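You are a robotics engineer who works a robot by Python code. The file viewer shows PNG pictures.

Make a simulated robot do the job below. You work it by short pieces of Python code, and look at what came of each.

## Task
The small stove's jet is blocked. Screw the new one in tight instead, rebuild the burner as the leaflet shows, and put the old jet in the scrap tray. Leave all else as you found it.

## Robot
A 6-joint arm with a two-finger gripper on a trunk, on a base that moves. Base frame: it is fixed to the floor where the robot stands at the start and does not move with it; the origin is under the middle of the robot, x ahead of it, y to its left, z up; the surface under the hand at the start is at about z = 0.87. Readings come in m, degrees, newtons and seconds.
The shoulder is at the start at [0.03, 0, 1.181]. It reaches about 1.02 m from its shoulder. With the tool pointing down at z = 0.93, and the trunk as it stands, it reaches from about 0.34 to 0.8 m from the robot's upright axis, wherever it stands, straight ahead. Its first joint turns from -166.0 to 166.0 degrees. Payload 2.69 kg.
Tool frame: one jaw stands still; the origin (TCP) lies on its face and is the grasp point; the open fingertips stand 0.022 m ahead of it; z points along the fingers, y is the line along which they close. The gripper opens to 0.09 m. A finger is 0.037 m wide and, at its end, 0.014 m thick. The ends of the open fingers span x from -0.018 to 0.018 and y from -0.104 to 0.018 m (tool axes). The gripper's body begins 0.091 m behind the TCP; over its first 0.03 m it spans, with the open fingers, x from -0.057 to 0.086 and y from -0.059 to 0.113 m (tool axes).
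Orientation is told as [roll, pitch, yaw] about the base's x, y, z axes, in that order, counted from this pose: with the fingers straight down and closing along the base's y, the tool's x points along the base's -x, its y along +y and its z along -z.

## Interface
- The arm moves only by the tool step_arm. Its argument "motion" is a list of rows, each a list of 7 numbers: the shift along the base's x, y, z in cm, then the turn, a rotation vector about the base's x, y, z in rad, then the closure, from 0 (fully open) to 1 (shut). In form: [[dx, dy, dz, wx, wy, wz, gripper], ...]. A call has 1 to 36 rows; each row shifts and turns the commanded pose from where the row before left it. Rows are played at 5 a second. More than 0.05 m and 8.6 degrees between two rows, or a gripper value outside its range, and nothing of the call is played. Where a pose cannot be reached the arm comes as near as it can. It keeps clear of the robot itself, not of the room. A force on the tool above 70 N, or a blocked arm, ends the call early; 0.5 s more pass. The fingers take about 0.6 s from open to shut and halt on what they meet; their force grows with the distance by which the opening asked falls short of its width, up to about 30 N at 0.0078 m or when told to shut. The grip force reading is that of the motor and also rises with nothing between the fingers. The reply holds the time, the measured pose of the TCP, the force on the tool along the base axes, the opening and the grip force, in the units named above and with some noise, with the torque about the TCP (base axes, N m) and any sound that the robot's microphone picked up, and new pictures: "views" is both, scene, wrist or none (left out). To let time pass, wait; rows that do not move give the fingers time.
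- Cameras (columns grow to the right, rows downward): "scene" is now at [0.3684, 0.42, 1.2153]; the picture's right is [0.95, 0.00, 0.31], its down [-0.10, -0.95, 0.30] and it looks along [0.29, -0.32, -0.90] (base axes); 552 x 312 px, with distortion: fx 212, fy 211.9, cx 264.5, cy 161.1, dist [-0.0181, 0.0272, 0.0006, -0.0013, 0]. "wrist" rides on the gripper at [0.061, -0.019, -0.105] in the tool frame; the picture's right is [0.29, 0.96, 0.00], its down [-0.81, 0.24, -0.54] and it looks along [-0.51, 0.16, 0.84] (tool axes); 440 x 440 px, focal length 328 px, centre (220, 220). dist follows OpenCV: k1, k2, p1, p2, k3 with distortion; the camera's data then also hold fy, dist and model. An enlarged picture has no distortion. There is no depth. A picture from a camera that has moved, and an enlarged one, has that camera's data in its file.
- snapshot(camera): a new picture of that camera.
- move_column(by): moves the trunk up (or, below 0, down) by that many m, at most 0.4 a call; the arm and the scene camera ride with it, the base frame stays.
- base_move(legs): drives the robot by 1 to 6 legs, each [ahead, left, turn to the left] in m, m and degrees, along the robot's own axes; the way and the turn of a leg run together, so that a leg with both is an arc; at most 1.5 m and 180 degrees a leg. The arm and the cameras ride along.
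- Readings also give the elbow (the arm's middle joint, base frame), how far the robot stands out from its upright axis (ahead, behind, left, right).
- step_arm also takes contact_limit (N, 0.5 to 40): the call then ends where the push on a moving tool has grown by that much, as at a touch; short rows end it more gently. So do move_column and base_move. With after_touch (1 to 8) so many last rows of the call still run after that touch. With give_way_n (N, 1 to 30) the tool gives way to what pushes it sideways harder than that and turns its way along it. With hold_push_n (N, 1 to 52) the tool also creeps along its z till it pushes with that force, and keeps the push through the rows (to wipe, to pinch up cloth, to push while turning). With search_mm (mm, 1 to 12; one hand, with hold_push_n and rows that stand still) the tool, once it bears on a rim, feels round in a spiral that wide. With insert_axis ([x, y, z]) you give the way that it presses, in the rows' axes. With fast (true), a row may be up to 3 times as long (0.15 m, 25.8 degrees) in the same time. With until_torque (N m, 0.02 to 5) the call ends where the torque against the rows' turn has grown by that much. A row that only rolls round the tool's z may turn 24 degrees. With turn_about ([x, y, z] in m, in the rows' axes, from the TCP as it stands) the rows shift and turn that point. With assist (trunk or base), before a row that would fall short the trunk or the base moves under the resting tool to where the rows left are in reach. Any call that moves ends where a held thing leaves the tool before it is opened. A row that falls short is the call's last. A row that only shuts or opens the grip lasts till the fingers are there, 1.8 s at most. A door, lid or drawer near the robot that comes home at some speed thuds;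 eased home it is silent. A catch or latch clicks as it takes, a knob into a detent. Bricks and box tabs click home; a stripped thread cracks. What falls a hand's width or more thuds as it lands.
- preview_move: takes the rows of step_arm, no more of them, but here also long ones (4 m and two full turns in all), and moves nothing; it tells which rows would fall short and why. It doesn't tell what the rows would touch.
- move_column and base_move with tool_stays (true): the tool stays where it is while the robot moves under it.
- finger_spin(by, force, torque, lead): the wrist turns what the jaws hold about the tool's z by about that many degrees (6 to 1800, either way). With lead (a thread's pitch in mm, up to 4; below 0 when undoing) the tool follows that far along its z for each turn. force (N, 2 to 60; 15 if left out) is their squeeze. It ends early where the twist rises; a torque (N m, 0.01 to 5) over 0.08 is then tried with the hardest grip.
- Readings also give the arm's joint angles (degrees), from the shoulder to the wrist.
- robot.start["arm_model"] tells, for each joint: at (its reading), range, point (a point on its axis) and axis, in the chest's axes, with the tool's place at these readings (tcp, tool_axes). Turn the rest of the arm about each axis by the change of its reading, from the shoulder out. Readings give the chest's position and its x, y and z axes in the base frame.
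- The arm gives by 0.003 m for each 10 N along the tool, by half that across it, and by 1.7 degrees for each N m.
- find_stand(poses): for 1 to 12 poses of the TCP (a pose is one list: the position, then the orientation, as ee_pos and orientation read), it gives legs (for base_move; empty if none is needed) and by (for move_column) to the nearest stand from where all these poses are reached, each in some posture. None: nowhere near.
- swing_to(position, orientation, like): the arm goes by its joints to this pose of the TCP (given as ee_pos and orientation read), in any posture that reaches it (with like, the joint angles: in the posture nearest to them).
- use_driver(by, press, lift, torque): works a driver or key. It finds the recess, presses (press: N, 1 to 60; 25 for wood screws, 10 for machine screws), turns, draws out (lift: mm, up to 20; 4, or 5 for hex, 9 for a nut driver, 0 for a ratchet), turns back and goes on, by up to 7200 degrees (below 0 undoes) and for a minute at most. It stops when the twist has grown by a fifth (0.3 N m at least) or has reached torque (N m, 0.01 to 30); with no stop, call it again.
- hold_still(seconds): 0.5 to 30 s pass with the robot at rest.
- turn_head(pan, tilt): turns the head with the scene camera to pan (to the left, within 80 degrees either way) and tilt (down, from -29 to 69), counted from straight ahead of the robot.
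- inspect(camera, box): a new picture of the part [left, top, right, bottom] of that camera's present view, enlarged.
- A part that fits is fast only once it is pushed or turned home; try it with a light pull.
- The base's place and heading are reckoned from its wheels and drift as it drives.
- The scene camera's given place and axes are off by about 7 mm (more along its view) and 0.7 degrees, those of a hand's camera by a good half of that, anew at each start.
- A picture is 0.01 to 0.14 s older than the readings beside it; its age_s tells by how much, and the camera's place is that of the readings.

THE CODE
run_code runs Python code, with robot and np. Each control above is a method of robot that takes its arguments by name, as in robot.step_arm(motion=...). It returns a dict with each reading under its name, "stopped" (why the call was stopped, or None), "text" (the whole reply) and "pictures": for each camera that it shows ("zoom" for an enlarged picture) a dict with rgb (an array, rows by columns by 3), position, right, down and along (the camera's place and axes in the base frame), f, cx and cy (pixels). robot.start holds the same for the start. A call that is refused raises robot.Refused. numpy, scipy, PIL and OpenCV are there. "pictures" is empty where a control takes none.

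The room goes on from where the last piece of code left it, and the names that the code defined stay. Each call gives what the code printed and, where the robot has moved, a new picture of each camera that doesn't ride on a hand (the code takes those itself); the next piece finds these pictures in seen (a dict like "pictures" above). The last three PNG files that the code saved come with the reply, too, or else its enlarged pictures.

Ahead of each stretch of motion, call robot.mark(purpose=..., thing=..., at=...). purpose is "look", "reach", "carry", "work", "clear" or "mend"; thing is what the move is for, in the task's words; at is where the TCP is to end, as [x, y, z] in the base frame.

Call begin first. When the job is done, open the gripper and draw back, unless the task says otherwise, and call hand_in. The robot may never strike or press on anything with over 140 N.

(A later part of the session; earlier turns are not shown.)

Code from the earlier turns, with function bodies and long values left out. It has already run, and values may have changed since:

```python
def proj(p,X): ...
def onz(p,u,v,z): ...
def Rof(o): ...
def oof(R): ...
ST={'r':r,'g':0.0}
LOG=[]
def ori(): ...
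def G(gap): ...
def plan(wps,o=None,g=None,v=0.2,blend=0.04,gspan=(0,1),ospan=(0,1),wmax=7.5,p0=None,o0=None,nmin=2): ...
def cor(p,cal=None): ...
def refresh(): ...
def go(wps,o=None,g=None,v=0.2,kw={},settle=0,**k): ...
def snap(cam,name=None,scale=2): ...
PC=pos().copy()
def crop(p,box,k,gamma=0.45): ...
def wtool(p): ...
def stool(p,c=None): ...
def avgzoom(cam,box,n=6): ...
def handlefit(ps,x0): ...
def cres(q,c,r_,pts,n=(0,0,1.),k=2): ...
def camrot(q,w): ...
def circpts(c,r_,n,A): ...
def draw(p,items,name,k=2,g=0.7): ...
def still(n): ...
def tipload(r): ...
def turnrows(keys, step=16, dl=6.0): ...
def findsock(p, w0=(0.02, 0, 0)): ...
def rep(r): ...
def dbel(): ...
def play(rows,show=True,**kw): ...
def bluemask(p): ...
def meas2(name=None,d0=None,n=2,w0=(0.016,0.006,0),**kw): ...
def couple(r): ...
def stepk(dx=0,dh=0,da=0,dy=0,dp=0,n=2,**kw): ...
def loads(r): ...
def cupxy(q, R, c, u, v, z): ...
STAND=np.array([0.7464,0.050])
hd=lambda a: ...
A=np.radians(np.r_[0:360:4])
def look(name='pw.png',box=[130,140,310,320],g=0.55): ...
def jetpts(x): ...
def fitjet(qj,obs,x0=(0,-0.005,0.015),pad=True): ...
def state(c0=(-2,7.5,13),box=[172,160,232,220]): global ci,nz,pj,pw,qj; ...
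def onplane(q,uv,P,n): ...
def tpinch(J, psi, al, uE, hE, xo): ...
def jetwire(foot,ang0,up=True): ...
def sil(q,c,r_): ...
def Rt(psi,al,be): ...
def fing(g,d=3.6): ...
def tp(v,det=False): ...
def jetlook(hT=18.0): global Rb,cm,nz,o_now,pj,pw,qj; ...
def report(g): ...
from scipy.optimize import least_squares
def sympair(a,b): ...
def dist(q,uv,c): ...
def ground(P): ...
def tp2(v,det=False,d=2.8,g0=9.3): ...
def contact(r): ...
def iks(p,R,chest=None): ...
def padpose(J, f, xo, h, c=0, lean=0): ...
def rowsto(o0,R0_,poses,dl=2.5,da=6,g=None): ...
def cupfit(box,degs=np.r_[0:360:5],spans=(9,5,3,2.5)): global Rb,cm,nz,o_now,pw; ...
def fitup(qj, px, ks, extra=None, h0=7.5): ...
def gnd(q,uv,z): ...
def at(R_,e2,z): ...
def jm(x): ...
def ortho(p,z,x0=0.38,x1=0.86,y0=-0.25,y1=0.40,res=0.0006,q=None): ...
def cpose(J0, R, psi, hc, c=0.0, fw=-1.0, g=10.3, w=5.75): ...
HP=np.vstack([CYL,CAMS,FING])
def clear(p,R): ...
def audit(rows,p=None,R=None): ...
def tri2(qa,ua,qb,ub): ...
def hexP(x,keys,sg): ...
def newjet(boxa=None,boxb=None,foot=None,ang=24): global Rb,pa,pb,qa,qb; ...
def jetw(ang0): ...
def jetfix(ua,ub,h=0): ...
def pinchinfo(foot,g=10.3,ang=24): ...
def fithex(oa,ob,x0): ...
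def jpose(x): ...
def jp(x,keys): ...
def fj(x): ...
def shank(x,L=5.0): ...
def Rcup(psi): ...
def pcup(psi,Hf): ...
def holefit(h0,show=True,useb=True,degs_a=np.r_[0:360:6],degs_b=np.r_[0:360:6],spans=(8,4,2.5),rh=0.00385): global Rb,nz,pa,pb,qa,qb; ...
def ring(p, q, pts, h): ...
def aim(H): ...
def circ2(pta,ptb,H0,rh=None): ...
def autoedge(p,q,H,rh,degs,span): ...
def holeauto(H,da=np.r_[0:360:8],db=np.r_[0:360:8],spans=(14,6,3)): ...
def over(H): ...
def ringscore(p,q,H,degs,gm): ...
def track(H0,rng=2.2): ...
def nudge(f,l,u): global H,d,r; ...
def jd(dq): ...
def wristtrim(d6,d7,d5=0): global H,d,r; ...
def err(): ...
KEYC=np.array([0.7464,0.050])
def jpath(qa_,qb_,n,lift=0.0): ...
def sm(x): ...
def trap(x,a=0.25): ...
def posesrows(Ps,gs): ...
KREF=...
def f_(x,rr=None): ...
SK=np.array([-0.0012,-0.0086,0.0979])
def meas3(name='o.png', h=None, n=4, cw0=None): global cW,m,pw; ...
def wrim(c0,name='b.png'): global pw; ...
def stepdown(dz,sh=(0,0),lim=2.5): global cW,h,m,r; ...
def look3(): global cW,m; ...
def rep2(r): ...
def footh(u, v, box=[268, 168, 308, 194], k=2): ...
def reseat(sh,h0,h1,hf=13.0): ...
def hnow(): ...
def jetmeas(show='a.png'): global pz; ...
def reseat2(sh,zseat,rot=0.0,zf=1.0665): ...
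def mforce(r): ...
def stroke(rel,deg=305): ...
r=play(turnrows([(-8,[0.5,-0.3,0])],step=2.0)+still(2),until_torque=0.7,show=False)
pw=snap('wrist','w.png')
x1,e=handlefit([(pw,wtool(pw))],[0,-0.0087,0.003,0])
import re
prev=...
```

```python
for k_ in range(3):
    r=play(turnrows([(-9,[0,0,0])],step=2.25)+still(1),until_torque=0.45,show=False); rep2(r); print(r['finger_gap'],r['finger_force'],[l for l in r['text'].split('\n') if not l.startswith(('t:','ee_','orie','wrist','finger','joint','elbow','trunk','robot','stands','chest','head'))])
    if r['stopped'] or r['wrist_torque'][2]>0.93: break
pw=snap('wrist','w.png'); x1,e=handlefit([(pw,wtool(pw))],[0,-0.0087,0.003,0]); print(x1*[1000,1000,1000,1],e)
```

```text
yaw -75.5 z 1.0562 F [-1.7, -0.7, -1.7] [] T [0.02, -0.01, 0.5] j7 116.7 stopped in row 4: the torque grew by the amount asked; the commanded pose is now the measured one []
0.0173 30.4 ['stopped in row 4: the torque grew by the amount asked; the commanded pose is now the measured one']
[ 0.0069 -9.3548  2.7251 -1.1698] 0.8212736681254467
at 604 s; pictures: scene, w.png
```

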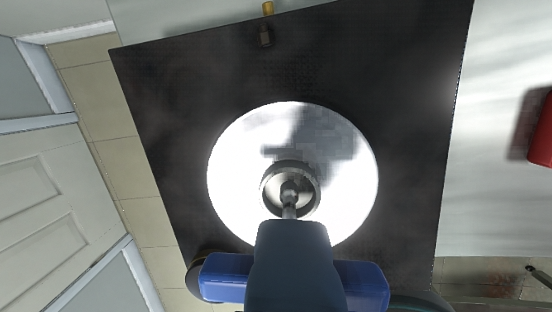

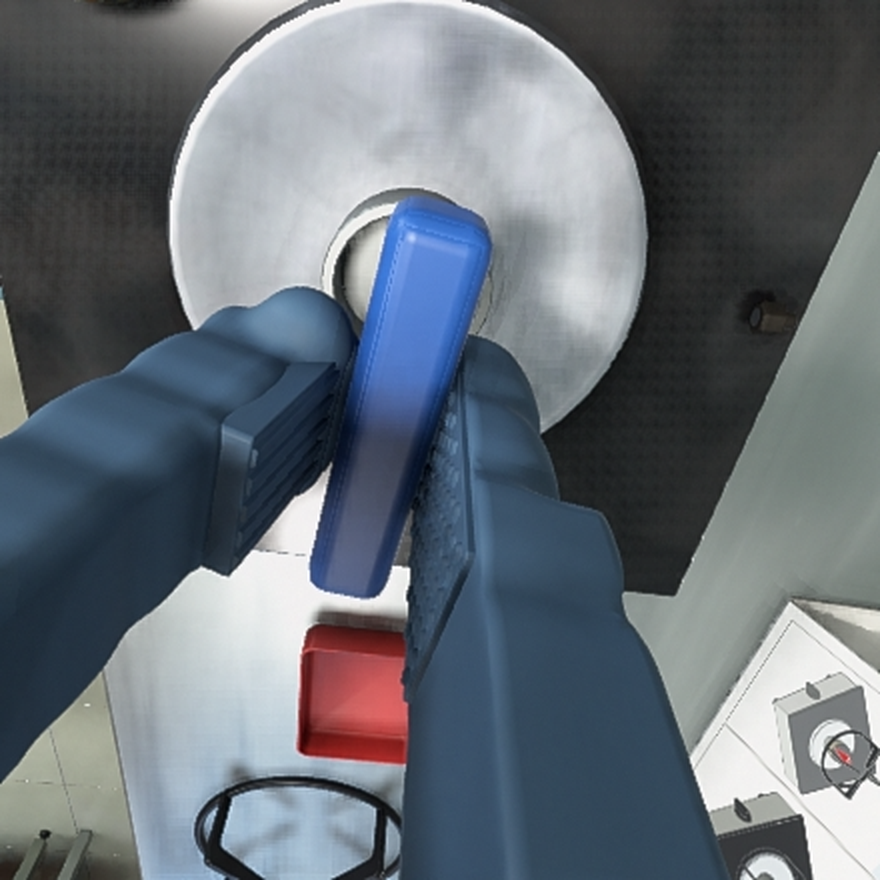

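```python
robot.mark(purpose='clear',thing='new jet',at=[0.419,0.361,1.075])
r=play(turnrows([(2.0,[-0.3,0,0]),(2.5,[0,0,0.5]),(0,[0,0,4]),(0,[0,0,14])],dl=7)+still(1),show=False); rep2(r); print(r['finger_gap']); print(refresh(),ST['cmd'])
J=jetmeas(); pw=snap('wrist','w.png')
```

```text
yaw -72.0 z 1.0743 F [-0.1, 0.5, -0.6] [] T [-0.02, -0.02, 0.02] j7 113.2 None []
0.0168
(array([0.4238, 0.3575, 1.0741]), array([ -0.4278,   0.7633, -72.0214])) [0.4227 0.3559 1.0747]
{'h': np.float64(19.96), 'foot': 1.38, 'x': np.float64(2.16), 'y': np.float64(1.15), 'rot': np.float64(3.31), 'w': array([ 0.0134, -0.0092])}
at 605 s; pictures: scene, a.png, w.png
```

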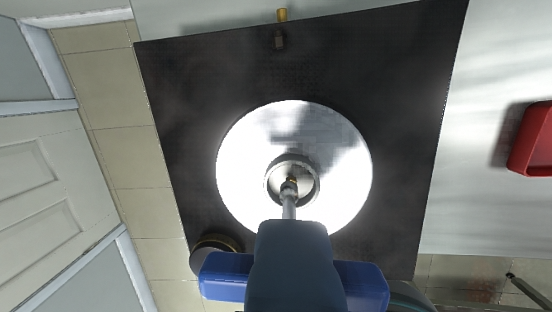

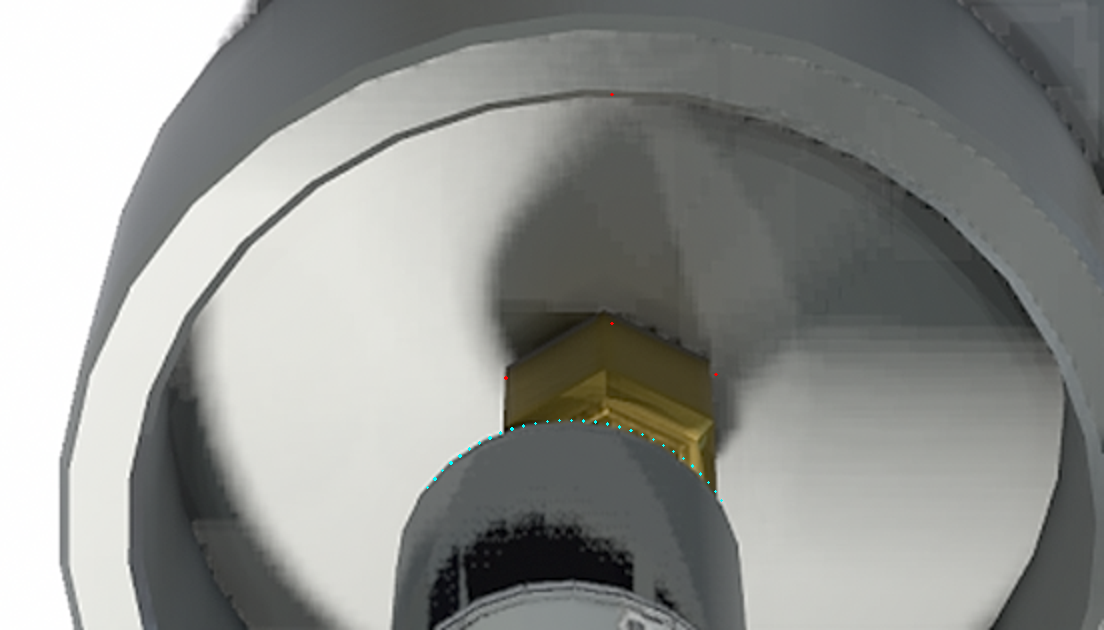

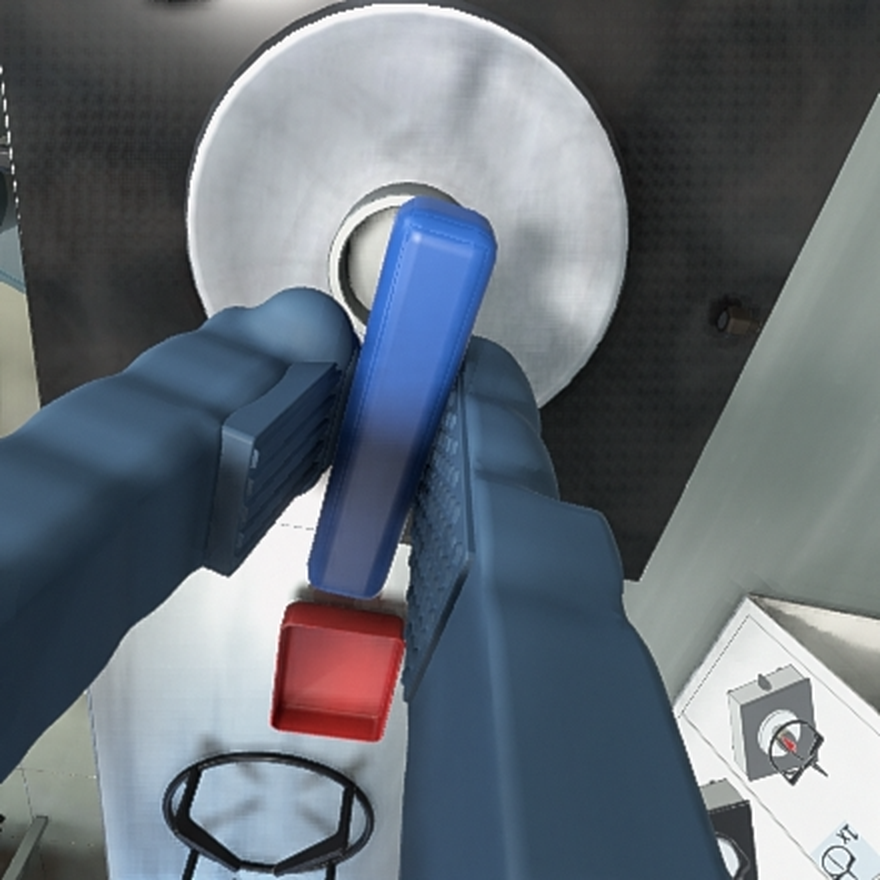

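```python
q=cor(pw); P_=[onz(q,u/2,v/2,0.951) for u,v in ((879,92),(640,580))]; print(P_, np.degrees(np.arctan2(*(P_[0]-P_[1])[1::-1])))
for yw in (-66.4,113.7):
    R=Rof([0,0,yw]); p=np.r_[KEYC+0.0087*R[:2,1],0.9835]; print(yw,p,{k:int(v*1000) for k,v in clear(p,R).items()},{k:int(v*1000) for k,v in clear(p+[0,0,0.06],R).items()})
print(HP.min(0),HP.max(0),STAND)
for j,l in enumerate(LOG[:22]):
    print(j,[x for x in l.split('\n') if x.startswith(('t:','ee_pos','orient','finger_gap'))])
```

```text
[array([0.507 , 0.4812, 0.951 ]), array([0.59  , 0.2877, 0.951 ])] 113.19291666417367
-66.4 [0.7544 0.0535 0.9835] {'stove': 222, 'cup': 337, 'crown': 457, 'tray': 130, 'key': 0, 'leaflet': -66, 'counter': 91} {'stove': 258, 'cup': 360, 'crown': 472, 'tray': 169, 'key': 26, 'leaflet': -26, 'counter': 151}
113.7 [0.7384 0.0465 0.9835] {'stove': 248, 'cup': 351, 'crown': 454, 'tray': 136, 'key': 1, 'leaflet': 17, 'counter': 91} {'stove': 267, 'cup': 366, 'crown': 464, 'tray': 174, 'key': 26, 'leaflet': 22, 'counter': 151}
[-0.058  -0.0571 -0.271 ] [0.086 0.125 0.02 ] [0.7464 0.05  ]
0 ['t: 2.9', 'ee_pos: [0.3364, 0.3372, 1.1479]', 'orientation: [-0.1, 0.1, 0.0]', 'finger_gap: 0.0897']
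1 ['t: 4.9', 'ee_pos: [0.376, 0.3818, 1.073]', 'orientation: [0.0, -0.2, -21.9]', 'finger_gap: 0.0353']
2 ['t: 6.8', 'ee_pos: [0.364, 0.3754, 0.9987]', 'orientation: [-0.3, 0.0, -21.9]', 'finger_gap: 0.0247']
3 ['t: 7.4', 'ee_pos: [0.3628, 0.3759, 0.999]', 'orientation: [-0.2, 0.0, -21.9]', 'finger_gap: 0.0056']
4 ['t: 8.8', 'ee_pos: [0.3636, 0.3767, 1.0744]', 'orientation: [0.0, 0.4, -22.0]', 'finger_gap: 0.006']
5 ['t: 12.7', 'ee_pos: [0.5348, -0.1026, 0.9341]', 'orientation: [-0.2, -0.1, -21.8]', 'finger_gap: 0.006']
6 ['t: 14.4', 'ee_pos: [0.5352, -0.1022, 0.9191]', 'orientation: [-0.3, -0.3, -21.8]', 'finger_gap: 0.006']
7 ['t: 15.1', 'ee_pos: [0.5354, -0.1023, 0.9189]', 'orientation: [-0.3, -0.3, -21.8]', 'finger_gap: 0.0247']
8 ['t: 18.9', 'ee_pos: [0.4215, 0.3808, 1.0361]', 'orientation: [0.1, 0.1, -21.9]', 'finger_gap: 0.0665']
9 ['t: 20.4', 'ee_pos: [0.4282, 0.3834, 0.9796]', 'orientation: [-0.2, 0.0, -22.1]', 'finger_gap: 0.0705']
10 ['t: 21.6', 'ee_pos: [0.427, 0.3803, 0.9815]', 'orientation: [-0.3, 0.0, -22.1]', 'finger_gap: 0.0563']
11 ['t: 23.1', 'ee_pos: [0.4264, 0.3799, 1.0205]', 'orientation: [-0.3, 0.0, -22.1]', 'finger_gap: 0.0563']
12 ['t: 25.1', 'ee_pos: [0.3083, 0.4258, 0.9837]', 'orientation: [-0.3, 0.0, -22.1]', 'finger_gap: 0.0563']
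13 ['t: 26.8', 'ee_pos: [0.3075, 0.4267, 0.9721]', 'orientation: [-0.3, 0.0, -22.0]', 'finger_gap: 0.0563']
14 ['t: 27.9', 'ee_pos: [0.3073, 0.4262, 0.9721]', 'orientation: [-0.3, 0.1, -22.0]', 'finger_gap: 0.0682']
15 ['t: 32.5', 'ee_pos: [0.7572, 0.0539, 1.0349]', 'orientation: [0.4, -0.1, -69.0]', 'finger_gap: 0.0404']
16 ['t: 33.9', 'ee_pos: [0.7539, 0.0539, 0.9834]', 'orientation: [0.2, 0.0, -66.8]', 'finger_gap: 0.0316']
17 ['t: 34.6', 'ee_pos: [0.7542, 0.0546, 0.9846]', 'orientation: [0.1, 0.0, -66.8]', 'finger_gap: 0.0169']
18 ['t: 39.0', 'ee_pos: [0.421, 0.3567, 1.1006]', 'orientation: [0.2, 0.0, -66.4]', 'finger_gap: 0.0169']
19 ['t: 40.4', 'ee_pos: [0.4218, 0.357, 1.0729]', 'orientation: [0.2, 0.0, -66.4]', 'finger_gap: 0.0169']
20 ['t: 41.3', 'ee_pos: [0.4219, 0.3579, 1.0735]', 'orientation: [0.2, -0.1, -66.4]', 'finger_gap: 0.0169']
21 ['t: 60.5', 'ee_pos: [0.4213, 0.3564, 1.0556]', 'orientation: [1.1, 1.7, -56.1]', 'finger_gap: 0.0169']
at 605 s; pictures: none, as the robot has not moved
```

```python
TP=np.array([-0.0007,-0.0072,0.0979]); o=[0,0,-66.4]; R=Rof(o)
tgt=np.r_[(np.array([0.7464,0.0511,0])-R@TP)[:2],1.0225]; print(tgt)
robot.mark(purpose='carry',thing='socket key',at=[round(tgt[0],4),round(tgt[1],4),0.9835])
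c0=ST['cmd'].copy()
r=go([np.r_[c0[:2],1.105],np.r_[tgt[:2]-[0.004,0],1.085],tgt],o,None,v=0.2,blend=0.035,ospan=(0.1,0.7),settle=1)
pz=avgzoom('scene',[258,165,322,205],4); crop(pz,[0,0,pz['rgb'].shape[1],pz['rgb'].shape[0]],2,0.8).save('a.png'); pw=snap('wrist','w.png')
```

```text
[0.7527 0.0546 1.0225]
t: 609.4 | ee_pos: [0.7532, 0.0536, 1.022] | orientation: [0.3, 0.4, -67.5] | wrist_force: [0.1, 0.5, 0.1] | wrist_torque: [0.03, 0.06, -0.03] | finger_gap: 0.0168 | finger_force: 30.2 | joint angles: [-4.2, 56.1, 0.0, 56.9, 0.5, 66.6, 71.5]
   > joints allow a turn about the tool's z of: [100.0, -240.0]
  cmd [0.7527 0.0546 1.0225] cam pose [0.7525 0.0549 1.0226] [  0.1978   0.2966 -67.4627]
at 609 s; pictures: scene, a.png, w.png
```

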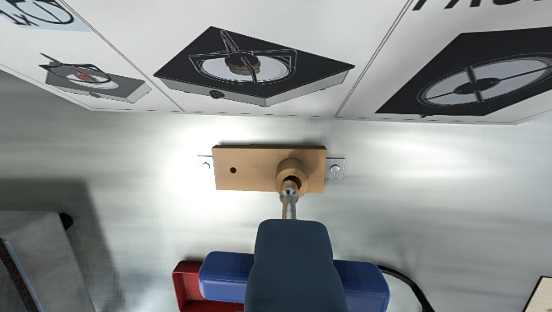

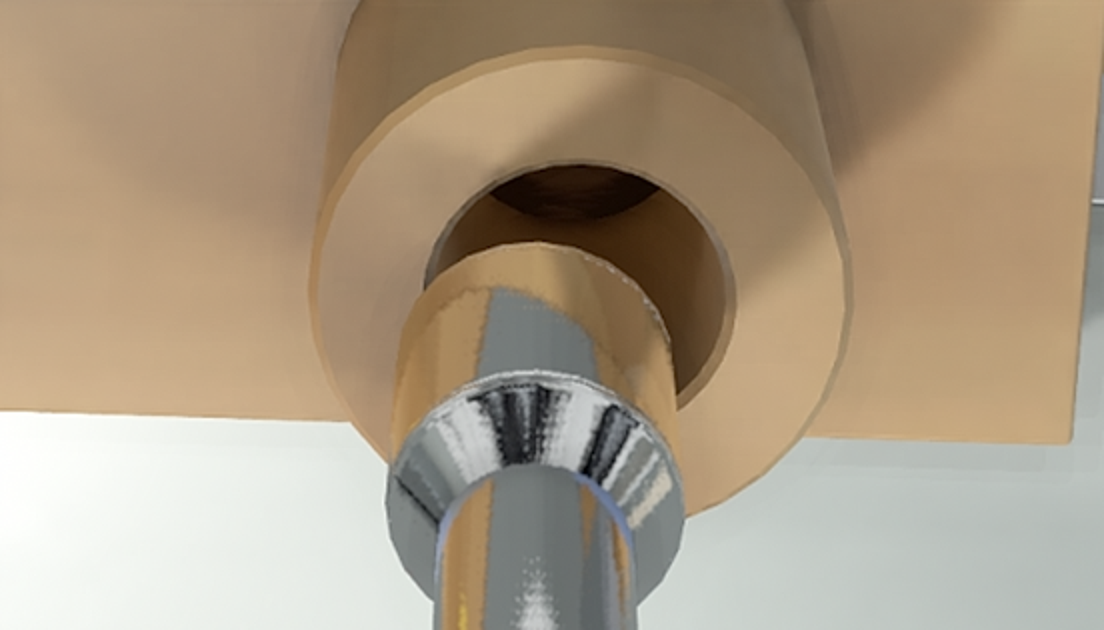

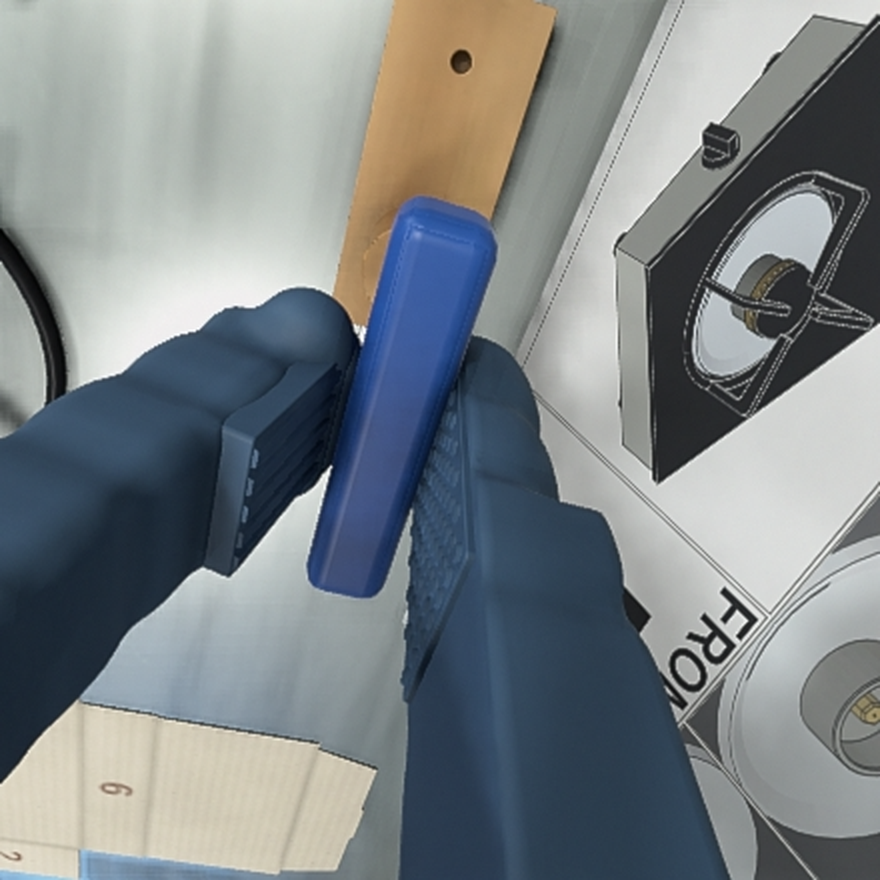

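```python
def standmeas(pts_in,pts_out,dz):
    w=findsock(pz,(0.012,-0.009,0)); q=camrot(stool(pz),w); R=Rof(pz['o']); nz=R.T@[0,0,-1.]; out=[]
    for pts in (pts_in,pts_out):
        s=least_squares(lambda x:cres(q,SK+nz*dz/1000+np.r_[x[:2],0]/1000,x[2]/1000,pts,nz,2),[0,0,12]); out.append(s.x); print('stand from mouth (tool xy), r',s.x.round(2),np.abs(s.fun).max().round(2))
    draw(pz,[(proj(q,circpts(SK,0.0078,[0,0,1],A[8:38])),'cyan'),(proj(q,circpts(SK-[0,0,0.016],0.0078,[0,0,1],A)),'cyan'),(proj(q,circpts(SK+nz*dz/1000+np.r_[out[0][:2],0]/1000,out[0][2]/1000,nz,A)),'red')],'a.png',2,0.8); print(w)
    return out
pin=np.array([(424,285),(440,232),(490,182),(540,162),(582,158),(625,163),(680,195),(722,245),(737,305),(722,365),(690,402)],float)
pout=np.array([(318,290),(328,225),(372,140),(450,85),(520,62),(590,57),(660,68),(740,110),(805,175),(843,260),(843,335),(810,420),(750,485),(330,375),(365,440)],float)
so=standmeas(pin,pout,6.3)
# the same circle in the reference picture, taken with the key seated
crop(KREF['head'],[0,0,KREF['head']['rgb'].shape[1],KREF['head']['rgb'].shape[0]],2,0.8).save('b.png')
```

```text
stand from mouth (tool xy), r [-2.75  1.08  9.2 ] 0.16
stand from mouth (tool xy), r [-2.72  1.03 15.53] 0.26
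[np.float64(0.013186924333812671), np.float64(-0.008087487299468527), 0]
at 609 s; pictures: a.png, b.png
```

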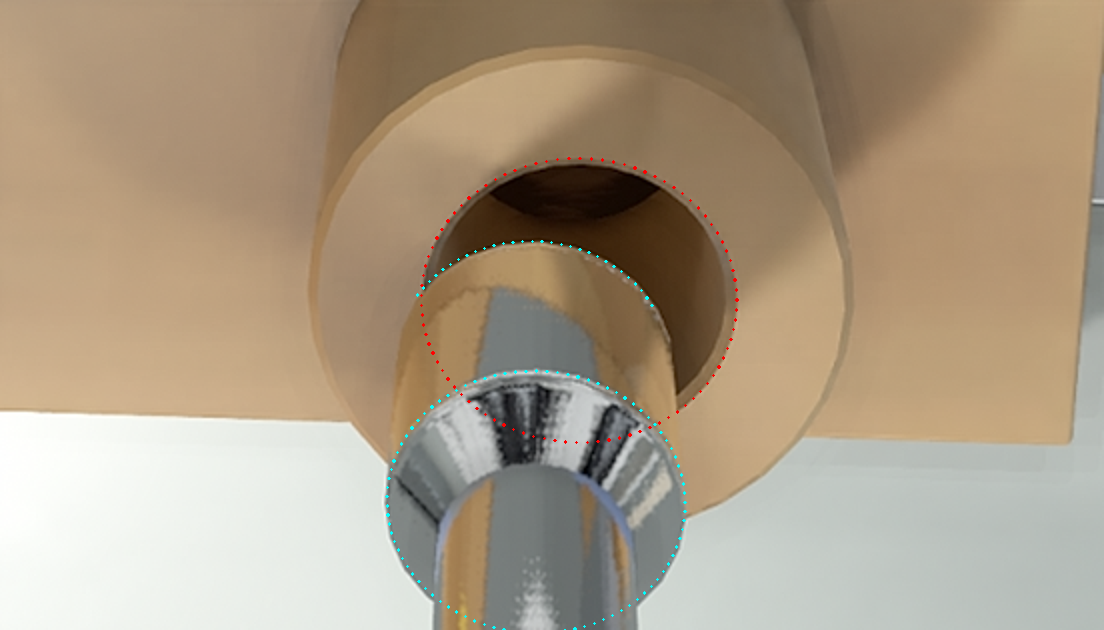

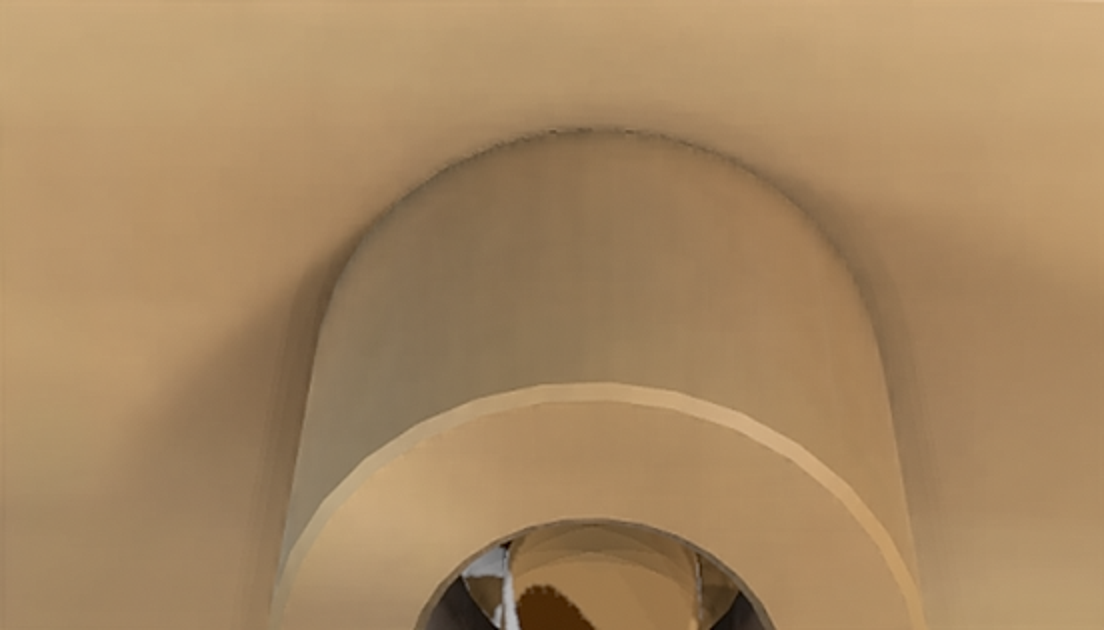

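```python
r=play([[0.16,-0.19,-0.2,0,0,0,1.0],[0.0,0.0,-0.2,0,0,0,1.0]]+still(1)); print(refresh())
pz=avgzoom('scene',[258,165,322,205],4); crop(pz,[0,0,pz['rgb'].shape[1],pz['rgb'].shape[0]],2,0.8).save('a.png')
```

```text
t: 610.0 | ee_pos: [0.7533, 0.0536, 1.018] | orientation: [0.2, 0.4, -67.5] | wrist_force: [0.6, 0.6, -0.9] | wrist_torque: [0.03, -0.03, -0.01] | finger_gap: 0.0168 | finger_force: 30.0 | joint angles: [-4.0, 56.5, 0.0, 56.9, 0.5, 66.3, 71.3]
   > joints allow a turn about the tool's z of: [100.0, -240.0]
(array([0.7529, 0.0533, 1.0177]), array([  0.2411,   0.2977, -67.5186]))
at 610 s; pictures: scene, a.png
```

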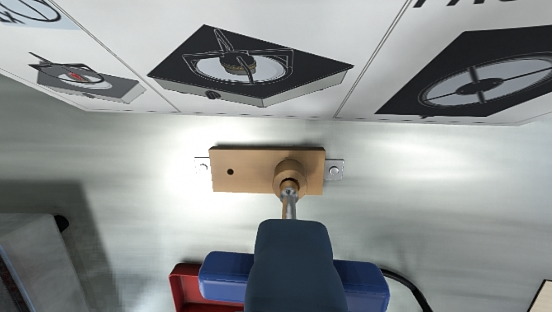

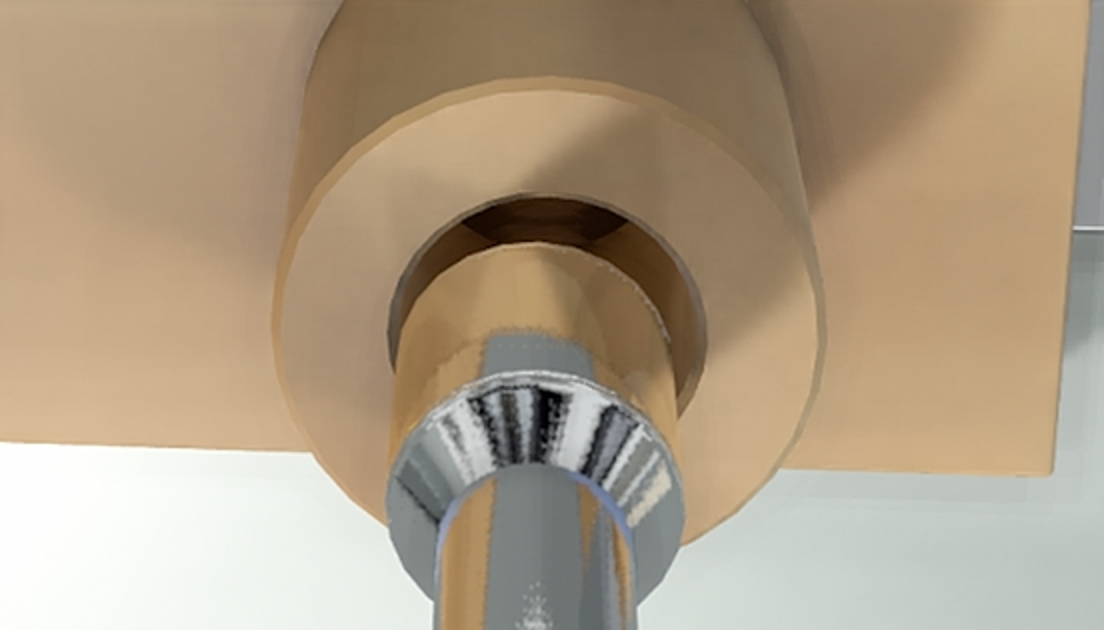

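```python
rows=[[0.10,-0.03,-0.03,0,0,0,1.0],[0,0,-0.2,0,0,0,1.0]]+[[0,0,-0.42,0,0,0,1.0]]*8
r=play(rows,contact_limit=6); print(refresh(),ST['cmd'],tipload(r))
pz=avgzoom('scene',[258,175,322,222],3); crop(pz,[0,0,pz['rgb'].shape[1],pz['rgb'].shape[0]],2,0.8).save('a.png')
```

```text
t: 611.5 | ee_pos: [0.7545, 0.0516, 1.0145] | orientation: [0.4, 0.3, -67.5] | wrist_force: [0.7, 0.9, 0.8] | wrist_torque: [-0.05, -0.08, 0.01] | finger_gap: 0.0168 | finger_force: 29.5 | joint angles: [-3.9, 57.1, 0.0, 56.4, 0.4, 66.1, 71.2] | stopped: stopped in row 5: the force on the tool changed by as much as was asked; the commanded pose now lies on the row's line, as far along as the tool got
   > joints allow a turn about the tool's z of: [100.0, -240.0]
   > stopped in row 5: the force on the tool changed by as much as was asked; the commanded pose now lies on the row's line, as far along as the tool got
(array([0.7555, 0.0518, 1.014 ]), array([  0.2602,   0.2377, -67.4729])) [0.7545 0.0516 1.0145] tip side load (e1,e2,z) 0.5 -0.8 -0.0
at 611 s; pictures: scene, a.png
```

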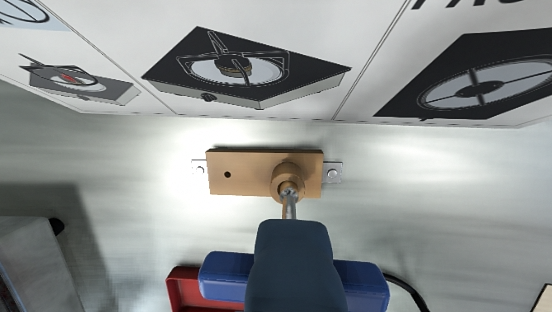

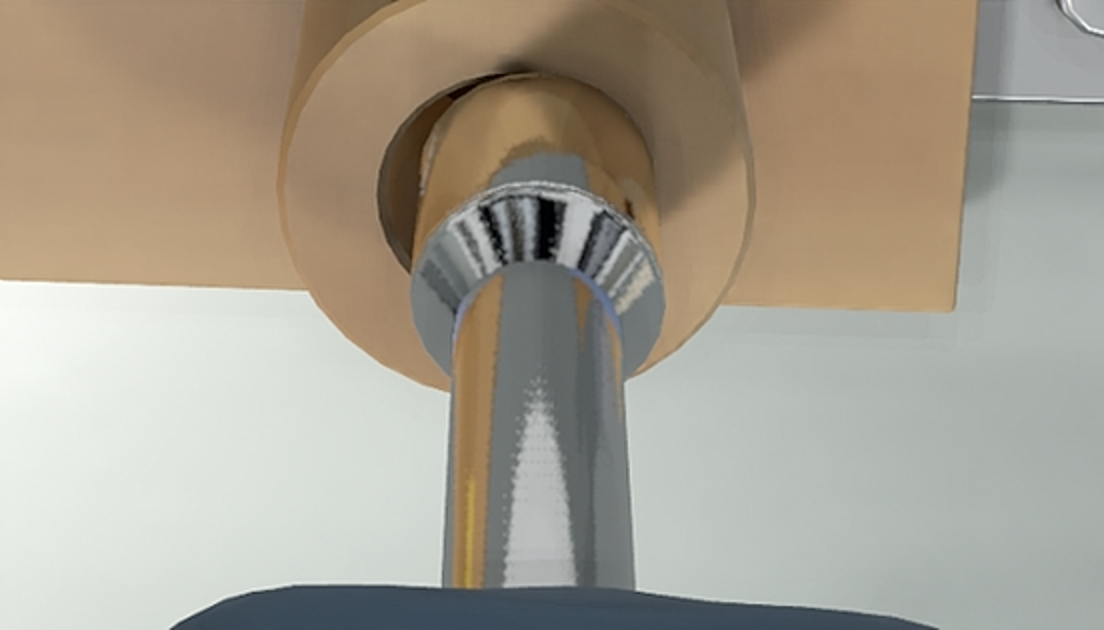

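```python
r=play([[-0.11,0.065,0.03,0,0,0,1.0]]+still(1),show=False); print(refresh(),r['wrist_force'])
pz=avgzoom('scene',[258,165,322,205],4); crop(pz,[0,0,pz['rgb'].shape[1],pz['rgb'].shape[0]],2,0.8).save('a.png')
```

```text
(array([0.7543, 0.0533, 1.0145]), array([  0.1943,   0.2931, -67.3729])) [0.5, -0.6, 0.7]
at 612 s; pictures: scene, a.png
```

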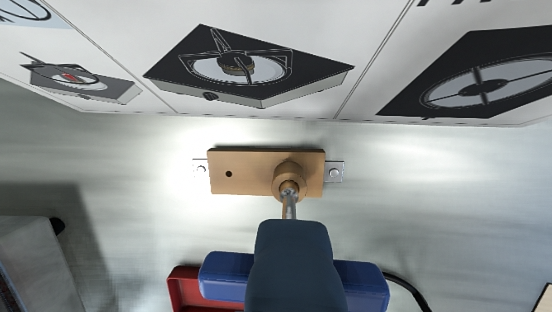

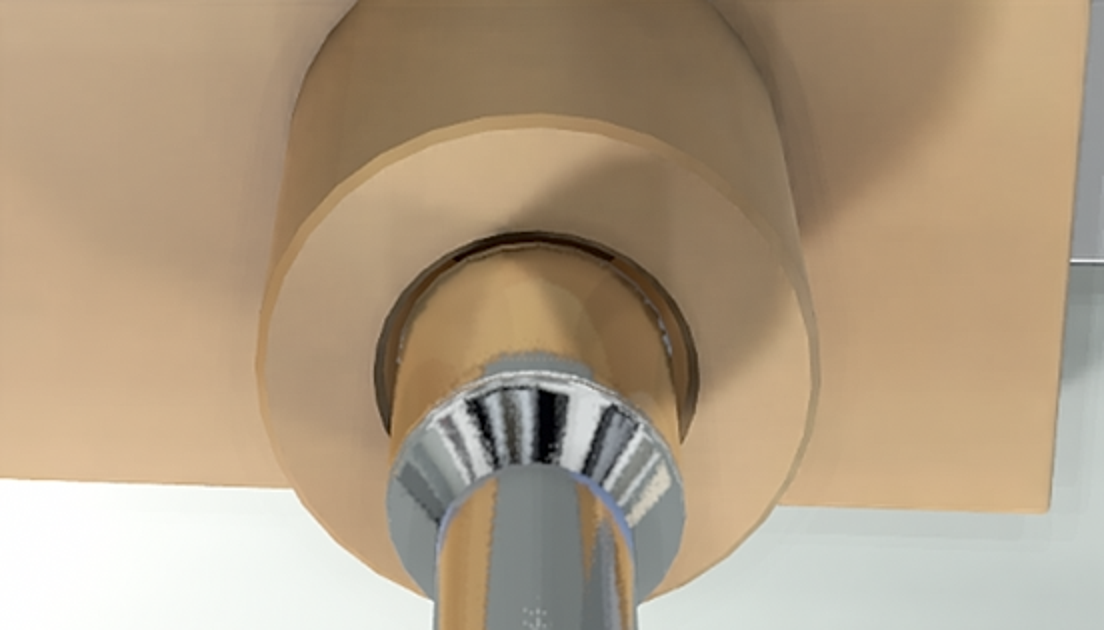

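```python
rows=[[-0.04,-0.015,-0.15,0,0,0,1.0]]+[[0,0,-0.4,0,0,0,1.0]]*8
r=play(rows,contact_limit=6); print(refresh(),ST['cmd'],tipload(r))
pz=avgzoom('scene',[258,175,322,222],3); crop(pz,[0,0,pz['rgb'].shape[1],pz['rgb'].shape[0]],2,0.8).save('a.png')
```

```text
t: 613.1 | ee_pos: [0.7548, 0.0534, 1.015] | orientation: [0.5, 0.1, -67.5] | wrist_force: [0.6, -0.4, 0.6] | wrist_torque: [-0.06, -0.06, 0.02] | finger_gap: 0.0168 | finger_force: 29.3 | joint angles: [-4.1, 56.5, 0.0, 57.5, 0.2, 65.2, 71.5] | stopped: stopped in row 3: the force on the tool changed by as much as was asked; the commanded pose now lies on the row's line, as far along as the tool got
   > joints allow a turn about the tool's z of: [100.0, -240.0]
   > stopped in row 3: the force on the tool changed by as much as was asked; the commanded pose now lies on the row's line, as far along as the tool got
(array([0.7529, 0.0516, 1.0153]), array([  0.5353,  -0.1017, -67.5285])) [0.7548 0.0534 1.015 ] tip side load (e1,e2,z) 0.3 -0.8 -0.0
at 613 s; pictures: scene, a.png
```

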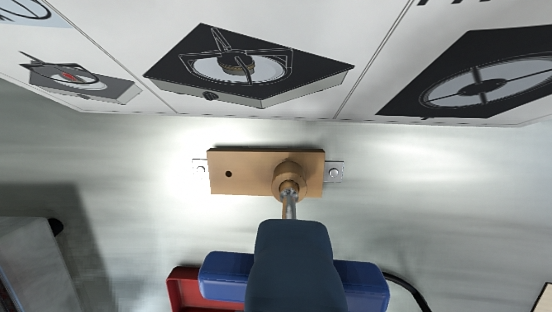

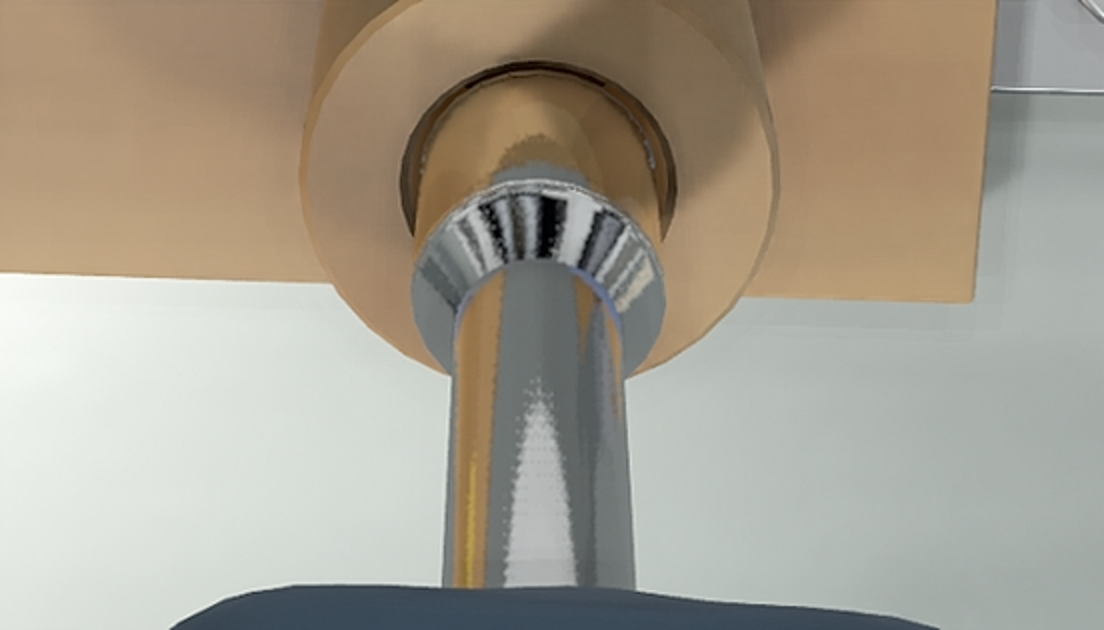

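```python
r=play([[-0.06,-0.04,0.15,0,0,0,1.0],[0,0,-0.05,0,0,0,1.0]]+still(1),show=False); print(refresh(),r['wrist_force'],r['wrist_torque'],ST['cmd'])
pz=avgzoom('scene',[258,165,322,205],4); crop(pz,[0,0,pz['rgb'].shape[1],pz['rgb'].shape[0]],2,0.8).save('a.png')
```

```text
(array([0.7524, 0.0527, 1.0165]), array([ -0.2047,   0.1341, -67.4827])) [0.3, 0.0, -0.6] [-0.01, -0.04, -0.01] [0.7542 0.053  1.016 ]
at 614 s; pictures: scene, a.png
```

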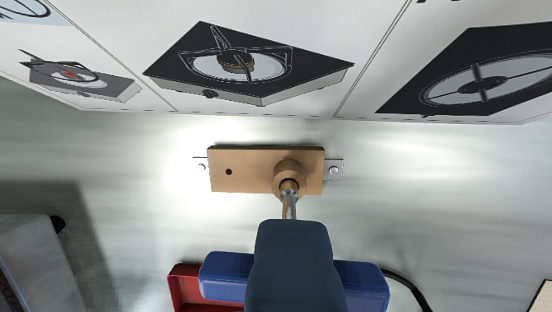

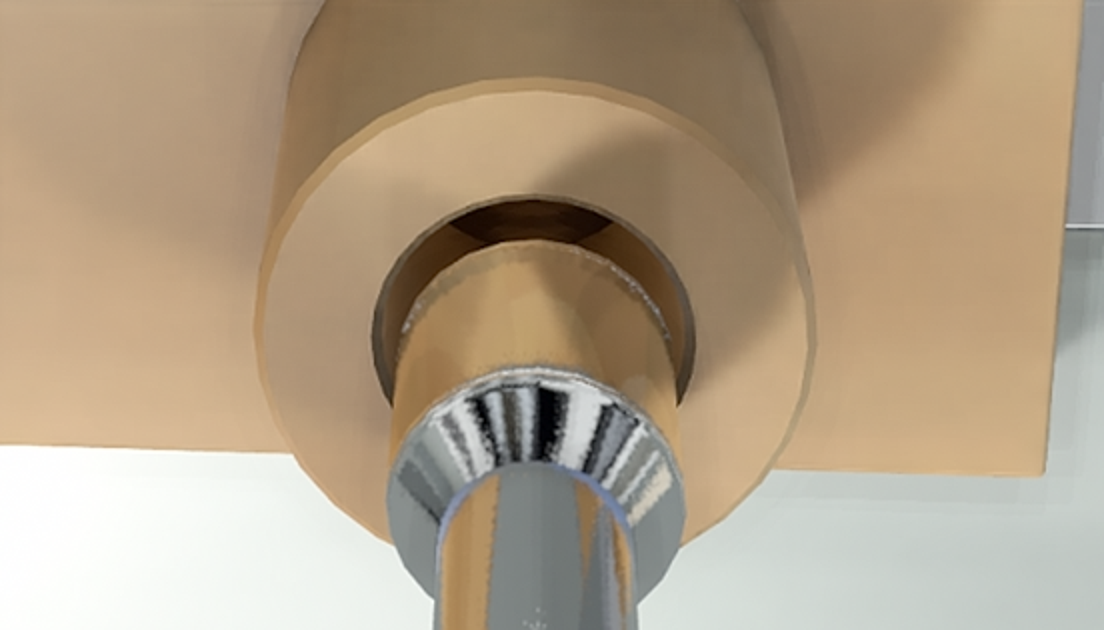

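```python
rows=[[0.02,0.008,-0.15,0,0,0,1.0],[0,0,-0.2,0,0,0,1.0]]+[[0,0,-0.4,0,0,0,1.0]]*8
r=play(rows,contact_limit=6); print(refresh(),ST['cmd'],tipload(r))
pz=avgzoom('scene',[258,175,322,222],3); crop(pz,[0,0,pz['rgb'].shape[1],pz['rgb'].shape[0]],2,0.8).save('a.png')
```

```text
t: 615.1 | ee_pos: [0.753, 0.0505, 1.0134] | orientation: [0.0, 0.1, -67.6] | wrist_force: [0.6, -0.1, 0.5] | wrist_torque: [-0.02, -0.04, -0.01] | finger_gap: 0.0168 | finger_force: 29.7 | joint angles: [-4.0, 56.9, 0.0, 56.6, 0.1, 66.3, 71.5] | stopped: stopped in row 4: the force on the tool changed by as much as was asked; the commanded pose now lies on the row's line, as far along as the tool got
   > joints allow a turn about the tool's z of: [100.0, -240.0]
   > stopped in row 4: the force on the tool changed by as much as was asked; the commanded pose now lies on the row's line, as far along as the tool got
(array([0.7534, 0.0526, 1.0154]), array([ -0.0524,   0.049 , -67.4833])) [0.753  0.0505 1.0134] tip side load (e1,e2,z) 0.3 -0.3 -0.0
at 615 s; pictures: scene, a.png
```

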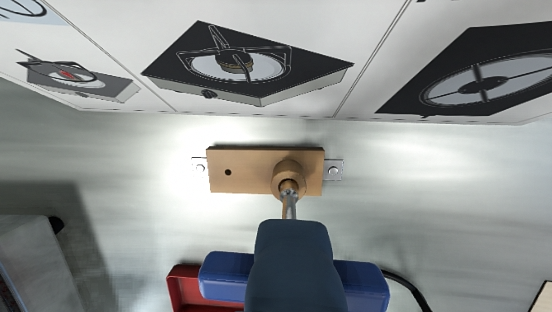

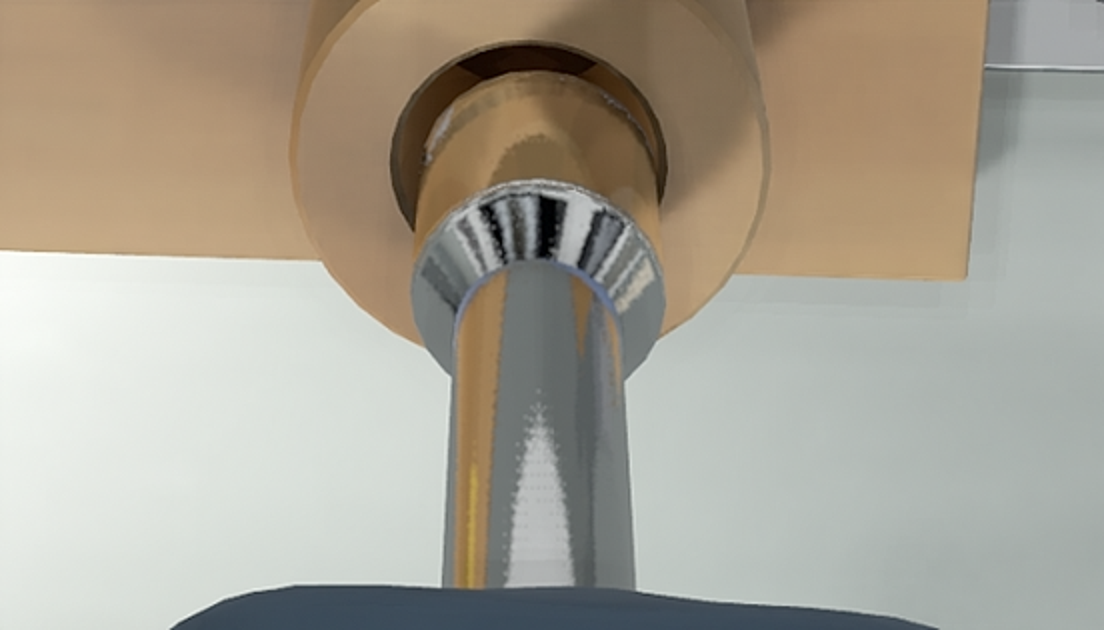

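```python
rows=[[0.016,0.024,0,0,0,0,1.0]]*5+still(9)
r=play(rows,hold_push_n=2.0); print(refresh(),ST['cmd'],tipload(r))
pz=avgzoom('scene',[258,175,322,222],3); crop(pz,[0,0,pz['rgb'].shape[1],pz['rgb'].shape[0]],2,0.8).save('a.png')
```

```text
t: 618.2 | ee_pos: [0.7543, 0.054, 1.0077] | orientation: [-0.1, 0.2, -67.6] | wrist_force: [-0.5, 1.0, -0.3] | wrist_torque: [-0.02, 0.0, 0.0] | finger_gap: 0.0168 | finger_force: 30.4 | joint angles: [-4.1, 57.5, 0.0, 56.6, 0.1, 65.9, 71.5]
   > mean force: [-0.48, -0.09, -0.9]
   > joints allow a turn about the tool's z of: [100.0, -240.0]
(array([0.7537, 0.0532, 1.0078]), array([ -0.125 ,   0.1395, -67.4347])) [0.7543 0.054  1.0077] tip side load (e1,e2,z) -0.1 -0.2 0.0
at 618 s; pictures: scene, a.png
```

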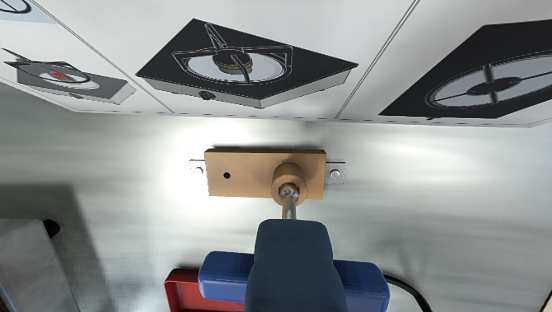

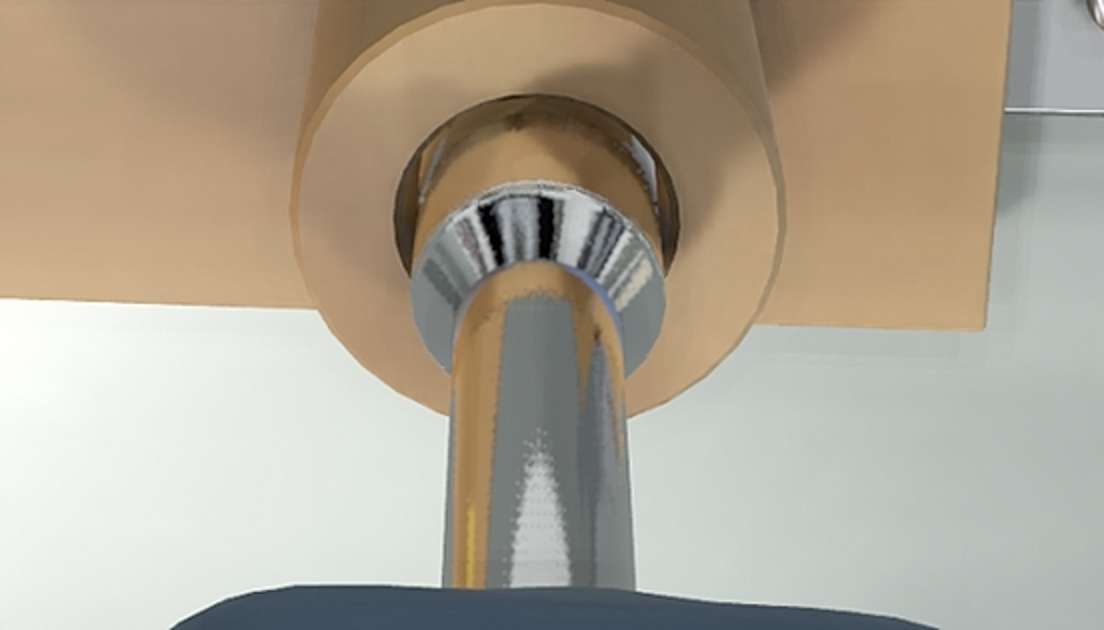

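```python
r=play([[0,0,-0.45,0,0,0,1.0]]*4+[[0,0,-0.28,0,0,0,1.0]]*3,contact_limit=4); print(refresh(),ST['cmd'],tipload(r))
```

```text
t: 620.4 | ee_pos: [0.7537, 0.0509, 0.9833] | orientation: [0.1, 0.3, -67.5] | wrist_force: [-0.9, 0.6, -1.7] | wrist_torque: [0.0, 0.08, 0.01] | finger_gap: 0.0168 | finger_force: 30.2 | joint angles: [-4.1, 59.1, 0.0, 57.3, 0.3, 63.4, 71.4] | stopped: stopped in row 7: the force on the tool changed by as much as was asked; the commanded pose now lies on the row's line, as far along as the tool got
   > joints allow a turn about the tool's z of: [100.0, -240.0]
   > stopped in row 7: the force on the tool changed by as much as was asked; the commanded pose now lies on the row's line, as far along as the tool got
(array([0.7544, 0.0519, 0.985 ]), array([  0.0094,   0.2026, -67.4252])) [0.7537 0.0509 0.9833] tip side load (e1,e2,z) -0.7 0.3 0.1
at 620 s; pictures: scene
```

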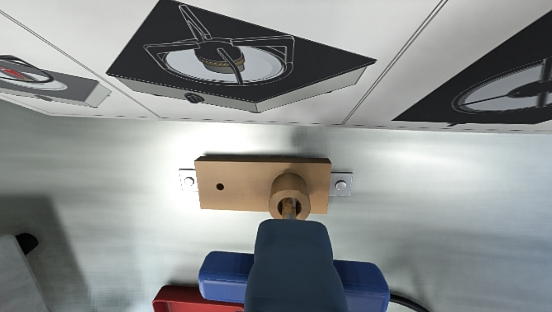

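```python
robot.mark(purpose='clear',thing='socket key',at=[0.756,0.052,1.04])
Rb=Rof(ori()); ty=Rb[:,1]
r=play([[0,0,0,0,0,0,G(0.031)],[*(ty[:2]*0.3),0.1,0,0,0,G(0.031)]],show=False); print(r['finger_gap'],r['wrist_force'])
c0=ST['cmd'].copy(); o=[0,0,-22]; Rc=Rof(o); hov=np.r_[np.array(PC[:2])+0.004*Rc[:2,1],1.03]
robot.mark(purpose='reach',thing='brass crown with its cap',at=[0.3075,0.4265,0.972])
rows=plan([c0+[0,0,0.08],np.r_[hov[:2],1.07],hov],o,G(0.070),v=0.22,blend=0.045,ospan=(0.2,0.85),gspan=(0.3,0.8),p0=c0,o0=oof(ST['cmdR']))
audit(rows)
r=play(rows+[[0,0,0,0,0,0,rows[-1][6]]]); print(refresh(),ST['cmd'])
pw=snap('wrist','w.png'); pS=snap('scene','s.png')
```

```text
0.0309 [-0.1, 0.2, 0.2]
   stove  229  241  257  238  204  170  136  108   90   86   86   86   87   87   88   88   78   58   49
     cup  343  350  358  336  302  271  240  205  166  130   98   78   76   76   77   88   95   86   81
   crown  462  467  470  443  404  366  330  295  263  235  199  161  124   91   68   63   53   33   24
    tray  137  150  170  175  166  160  155  153  158  171  191  214  241  270  302  335  356  354  351
     key    0    0   29   47   48   66  100  140  182  225  268  310  348  387  426  465  489  489  487
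 leaflet  -66  -54  -23   -5   -4   -4    0   17   35   68  116  167  219  264  302  340  366  370  370
 counter  101  123  154  172  172  173  173  174  174  175  175  175  176  176  177  177  167  147  138
t: 626.3 | ee_pos: [0.308, 0.4349, 1.0303] | orientation: [0.0, -0.4, -22.0] | wrist_force: [0.1, -0.1, 0.3] | wrist_torque: [0.0, 0.03, 0.03] | finger_gap: 0.0697 | finger_force: 0.0 | joint angles: [-57.6, 28.5, 0.0, 108.6, -0.4, 42.7, 79.8]
   > joints allow a turn about the tool's z of: [90.0, -250.0]
(array([0.3067, 0.4349, 1.0326]), array([ -0.0001,  -0.3033, -21.8569])) [0.3075 0.4306 1.03  ]
at 626 s; pictures: scene, w.png, s.png
```

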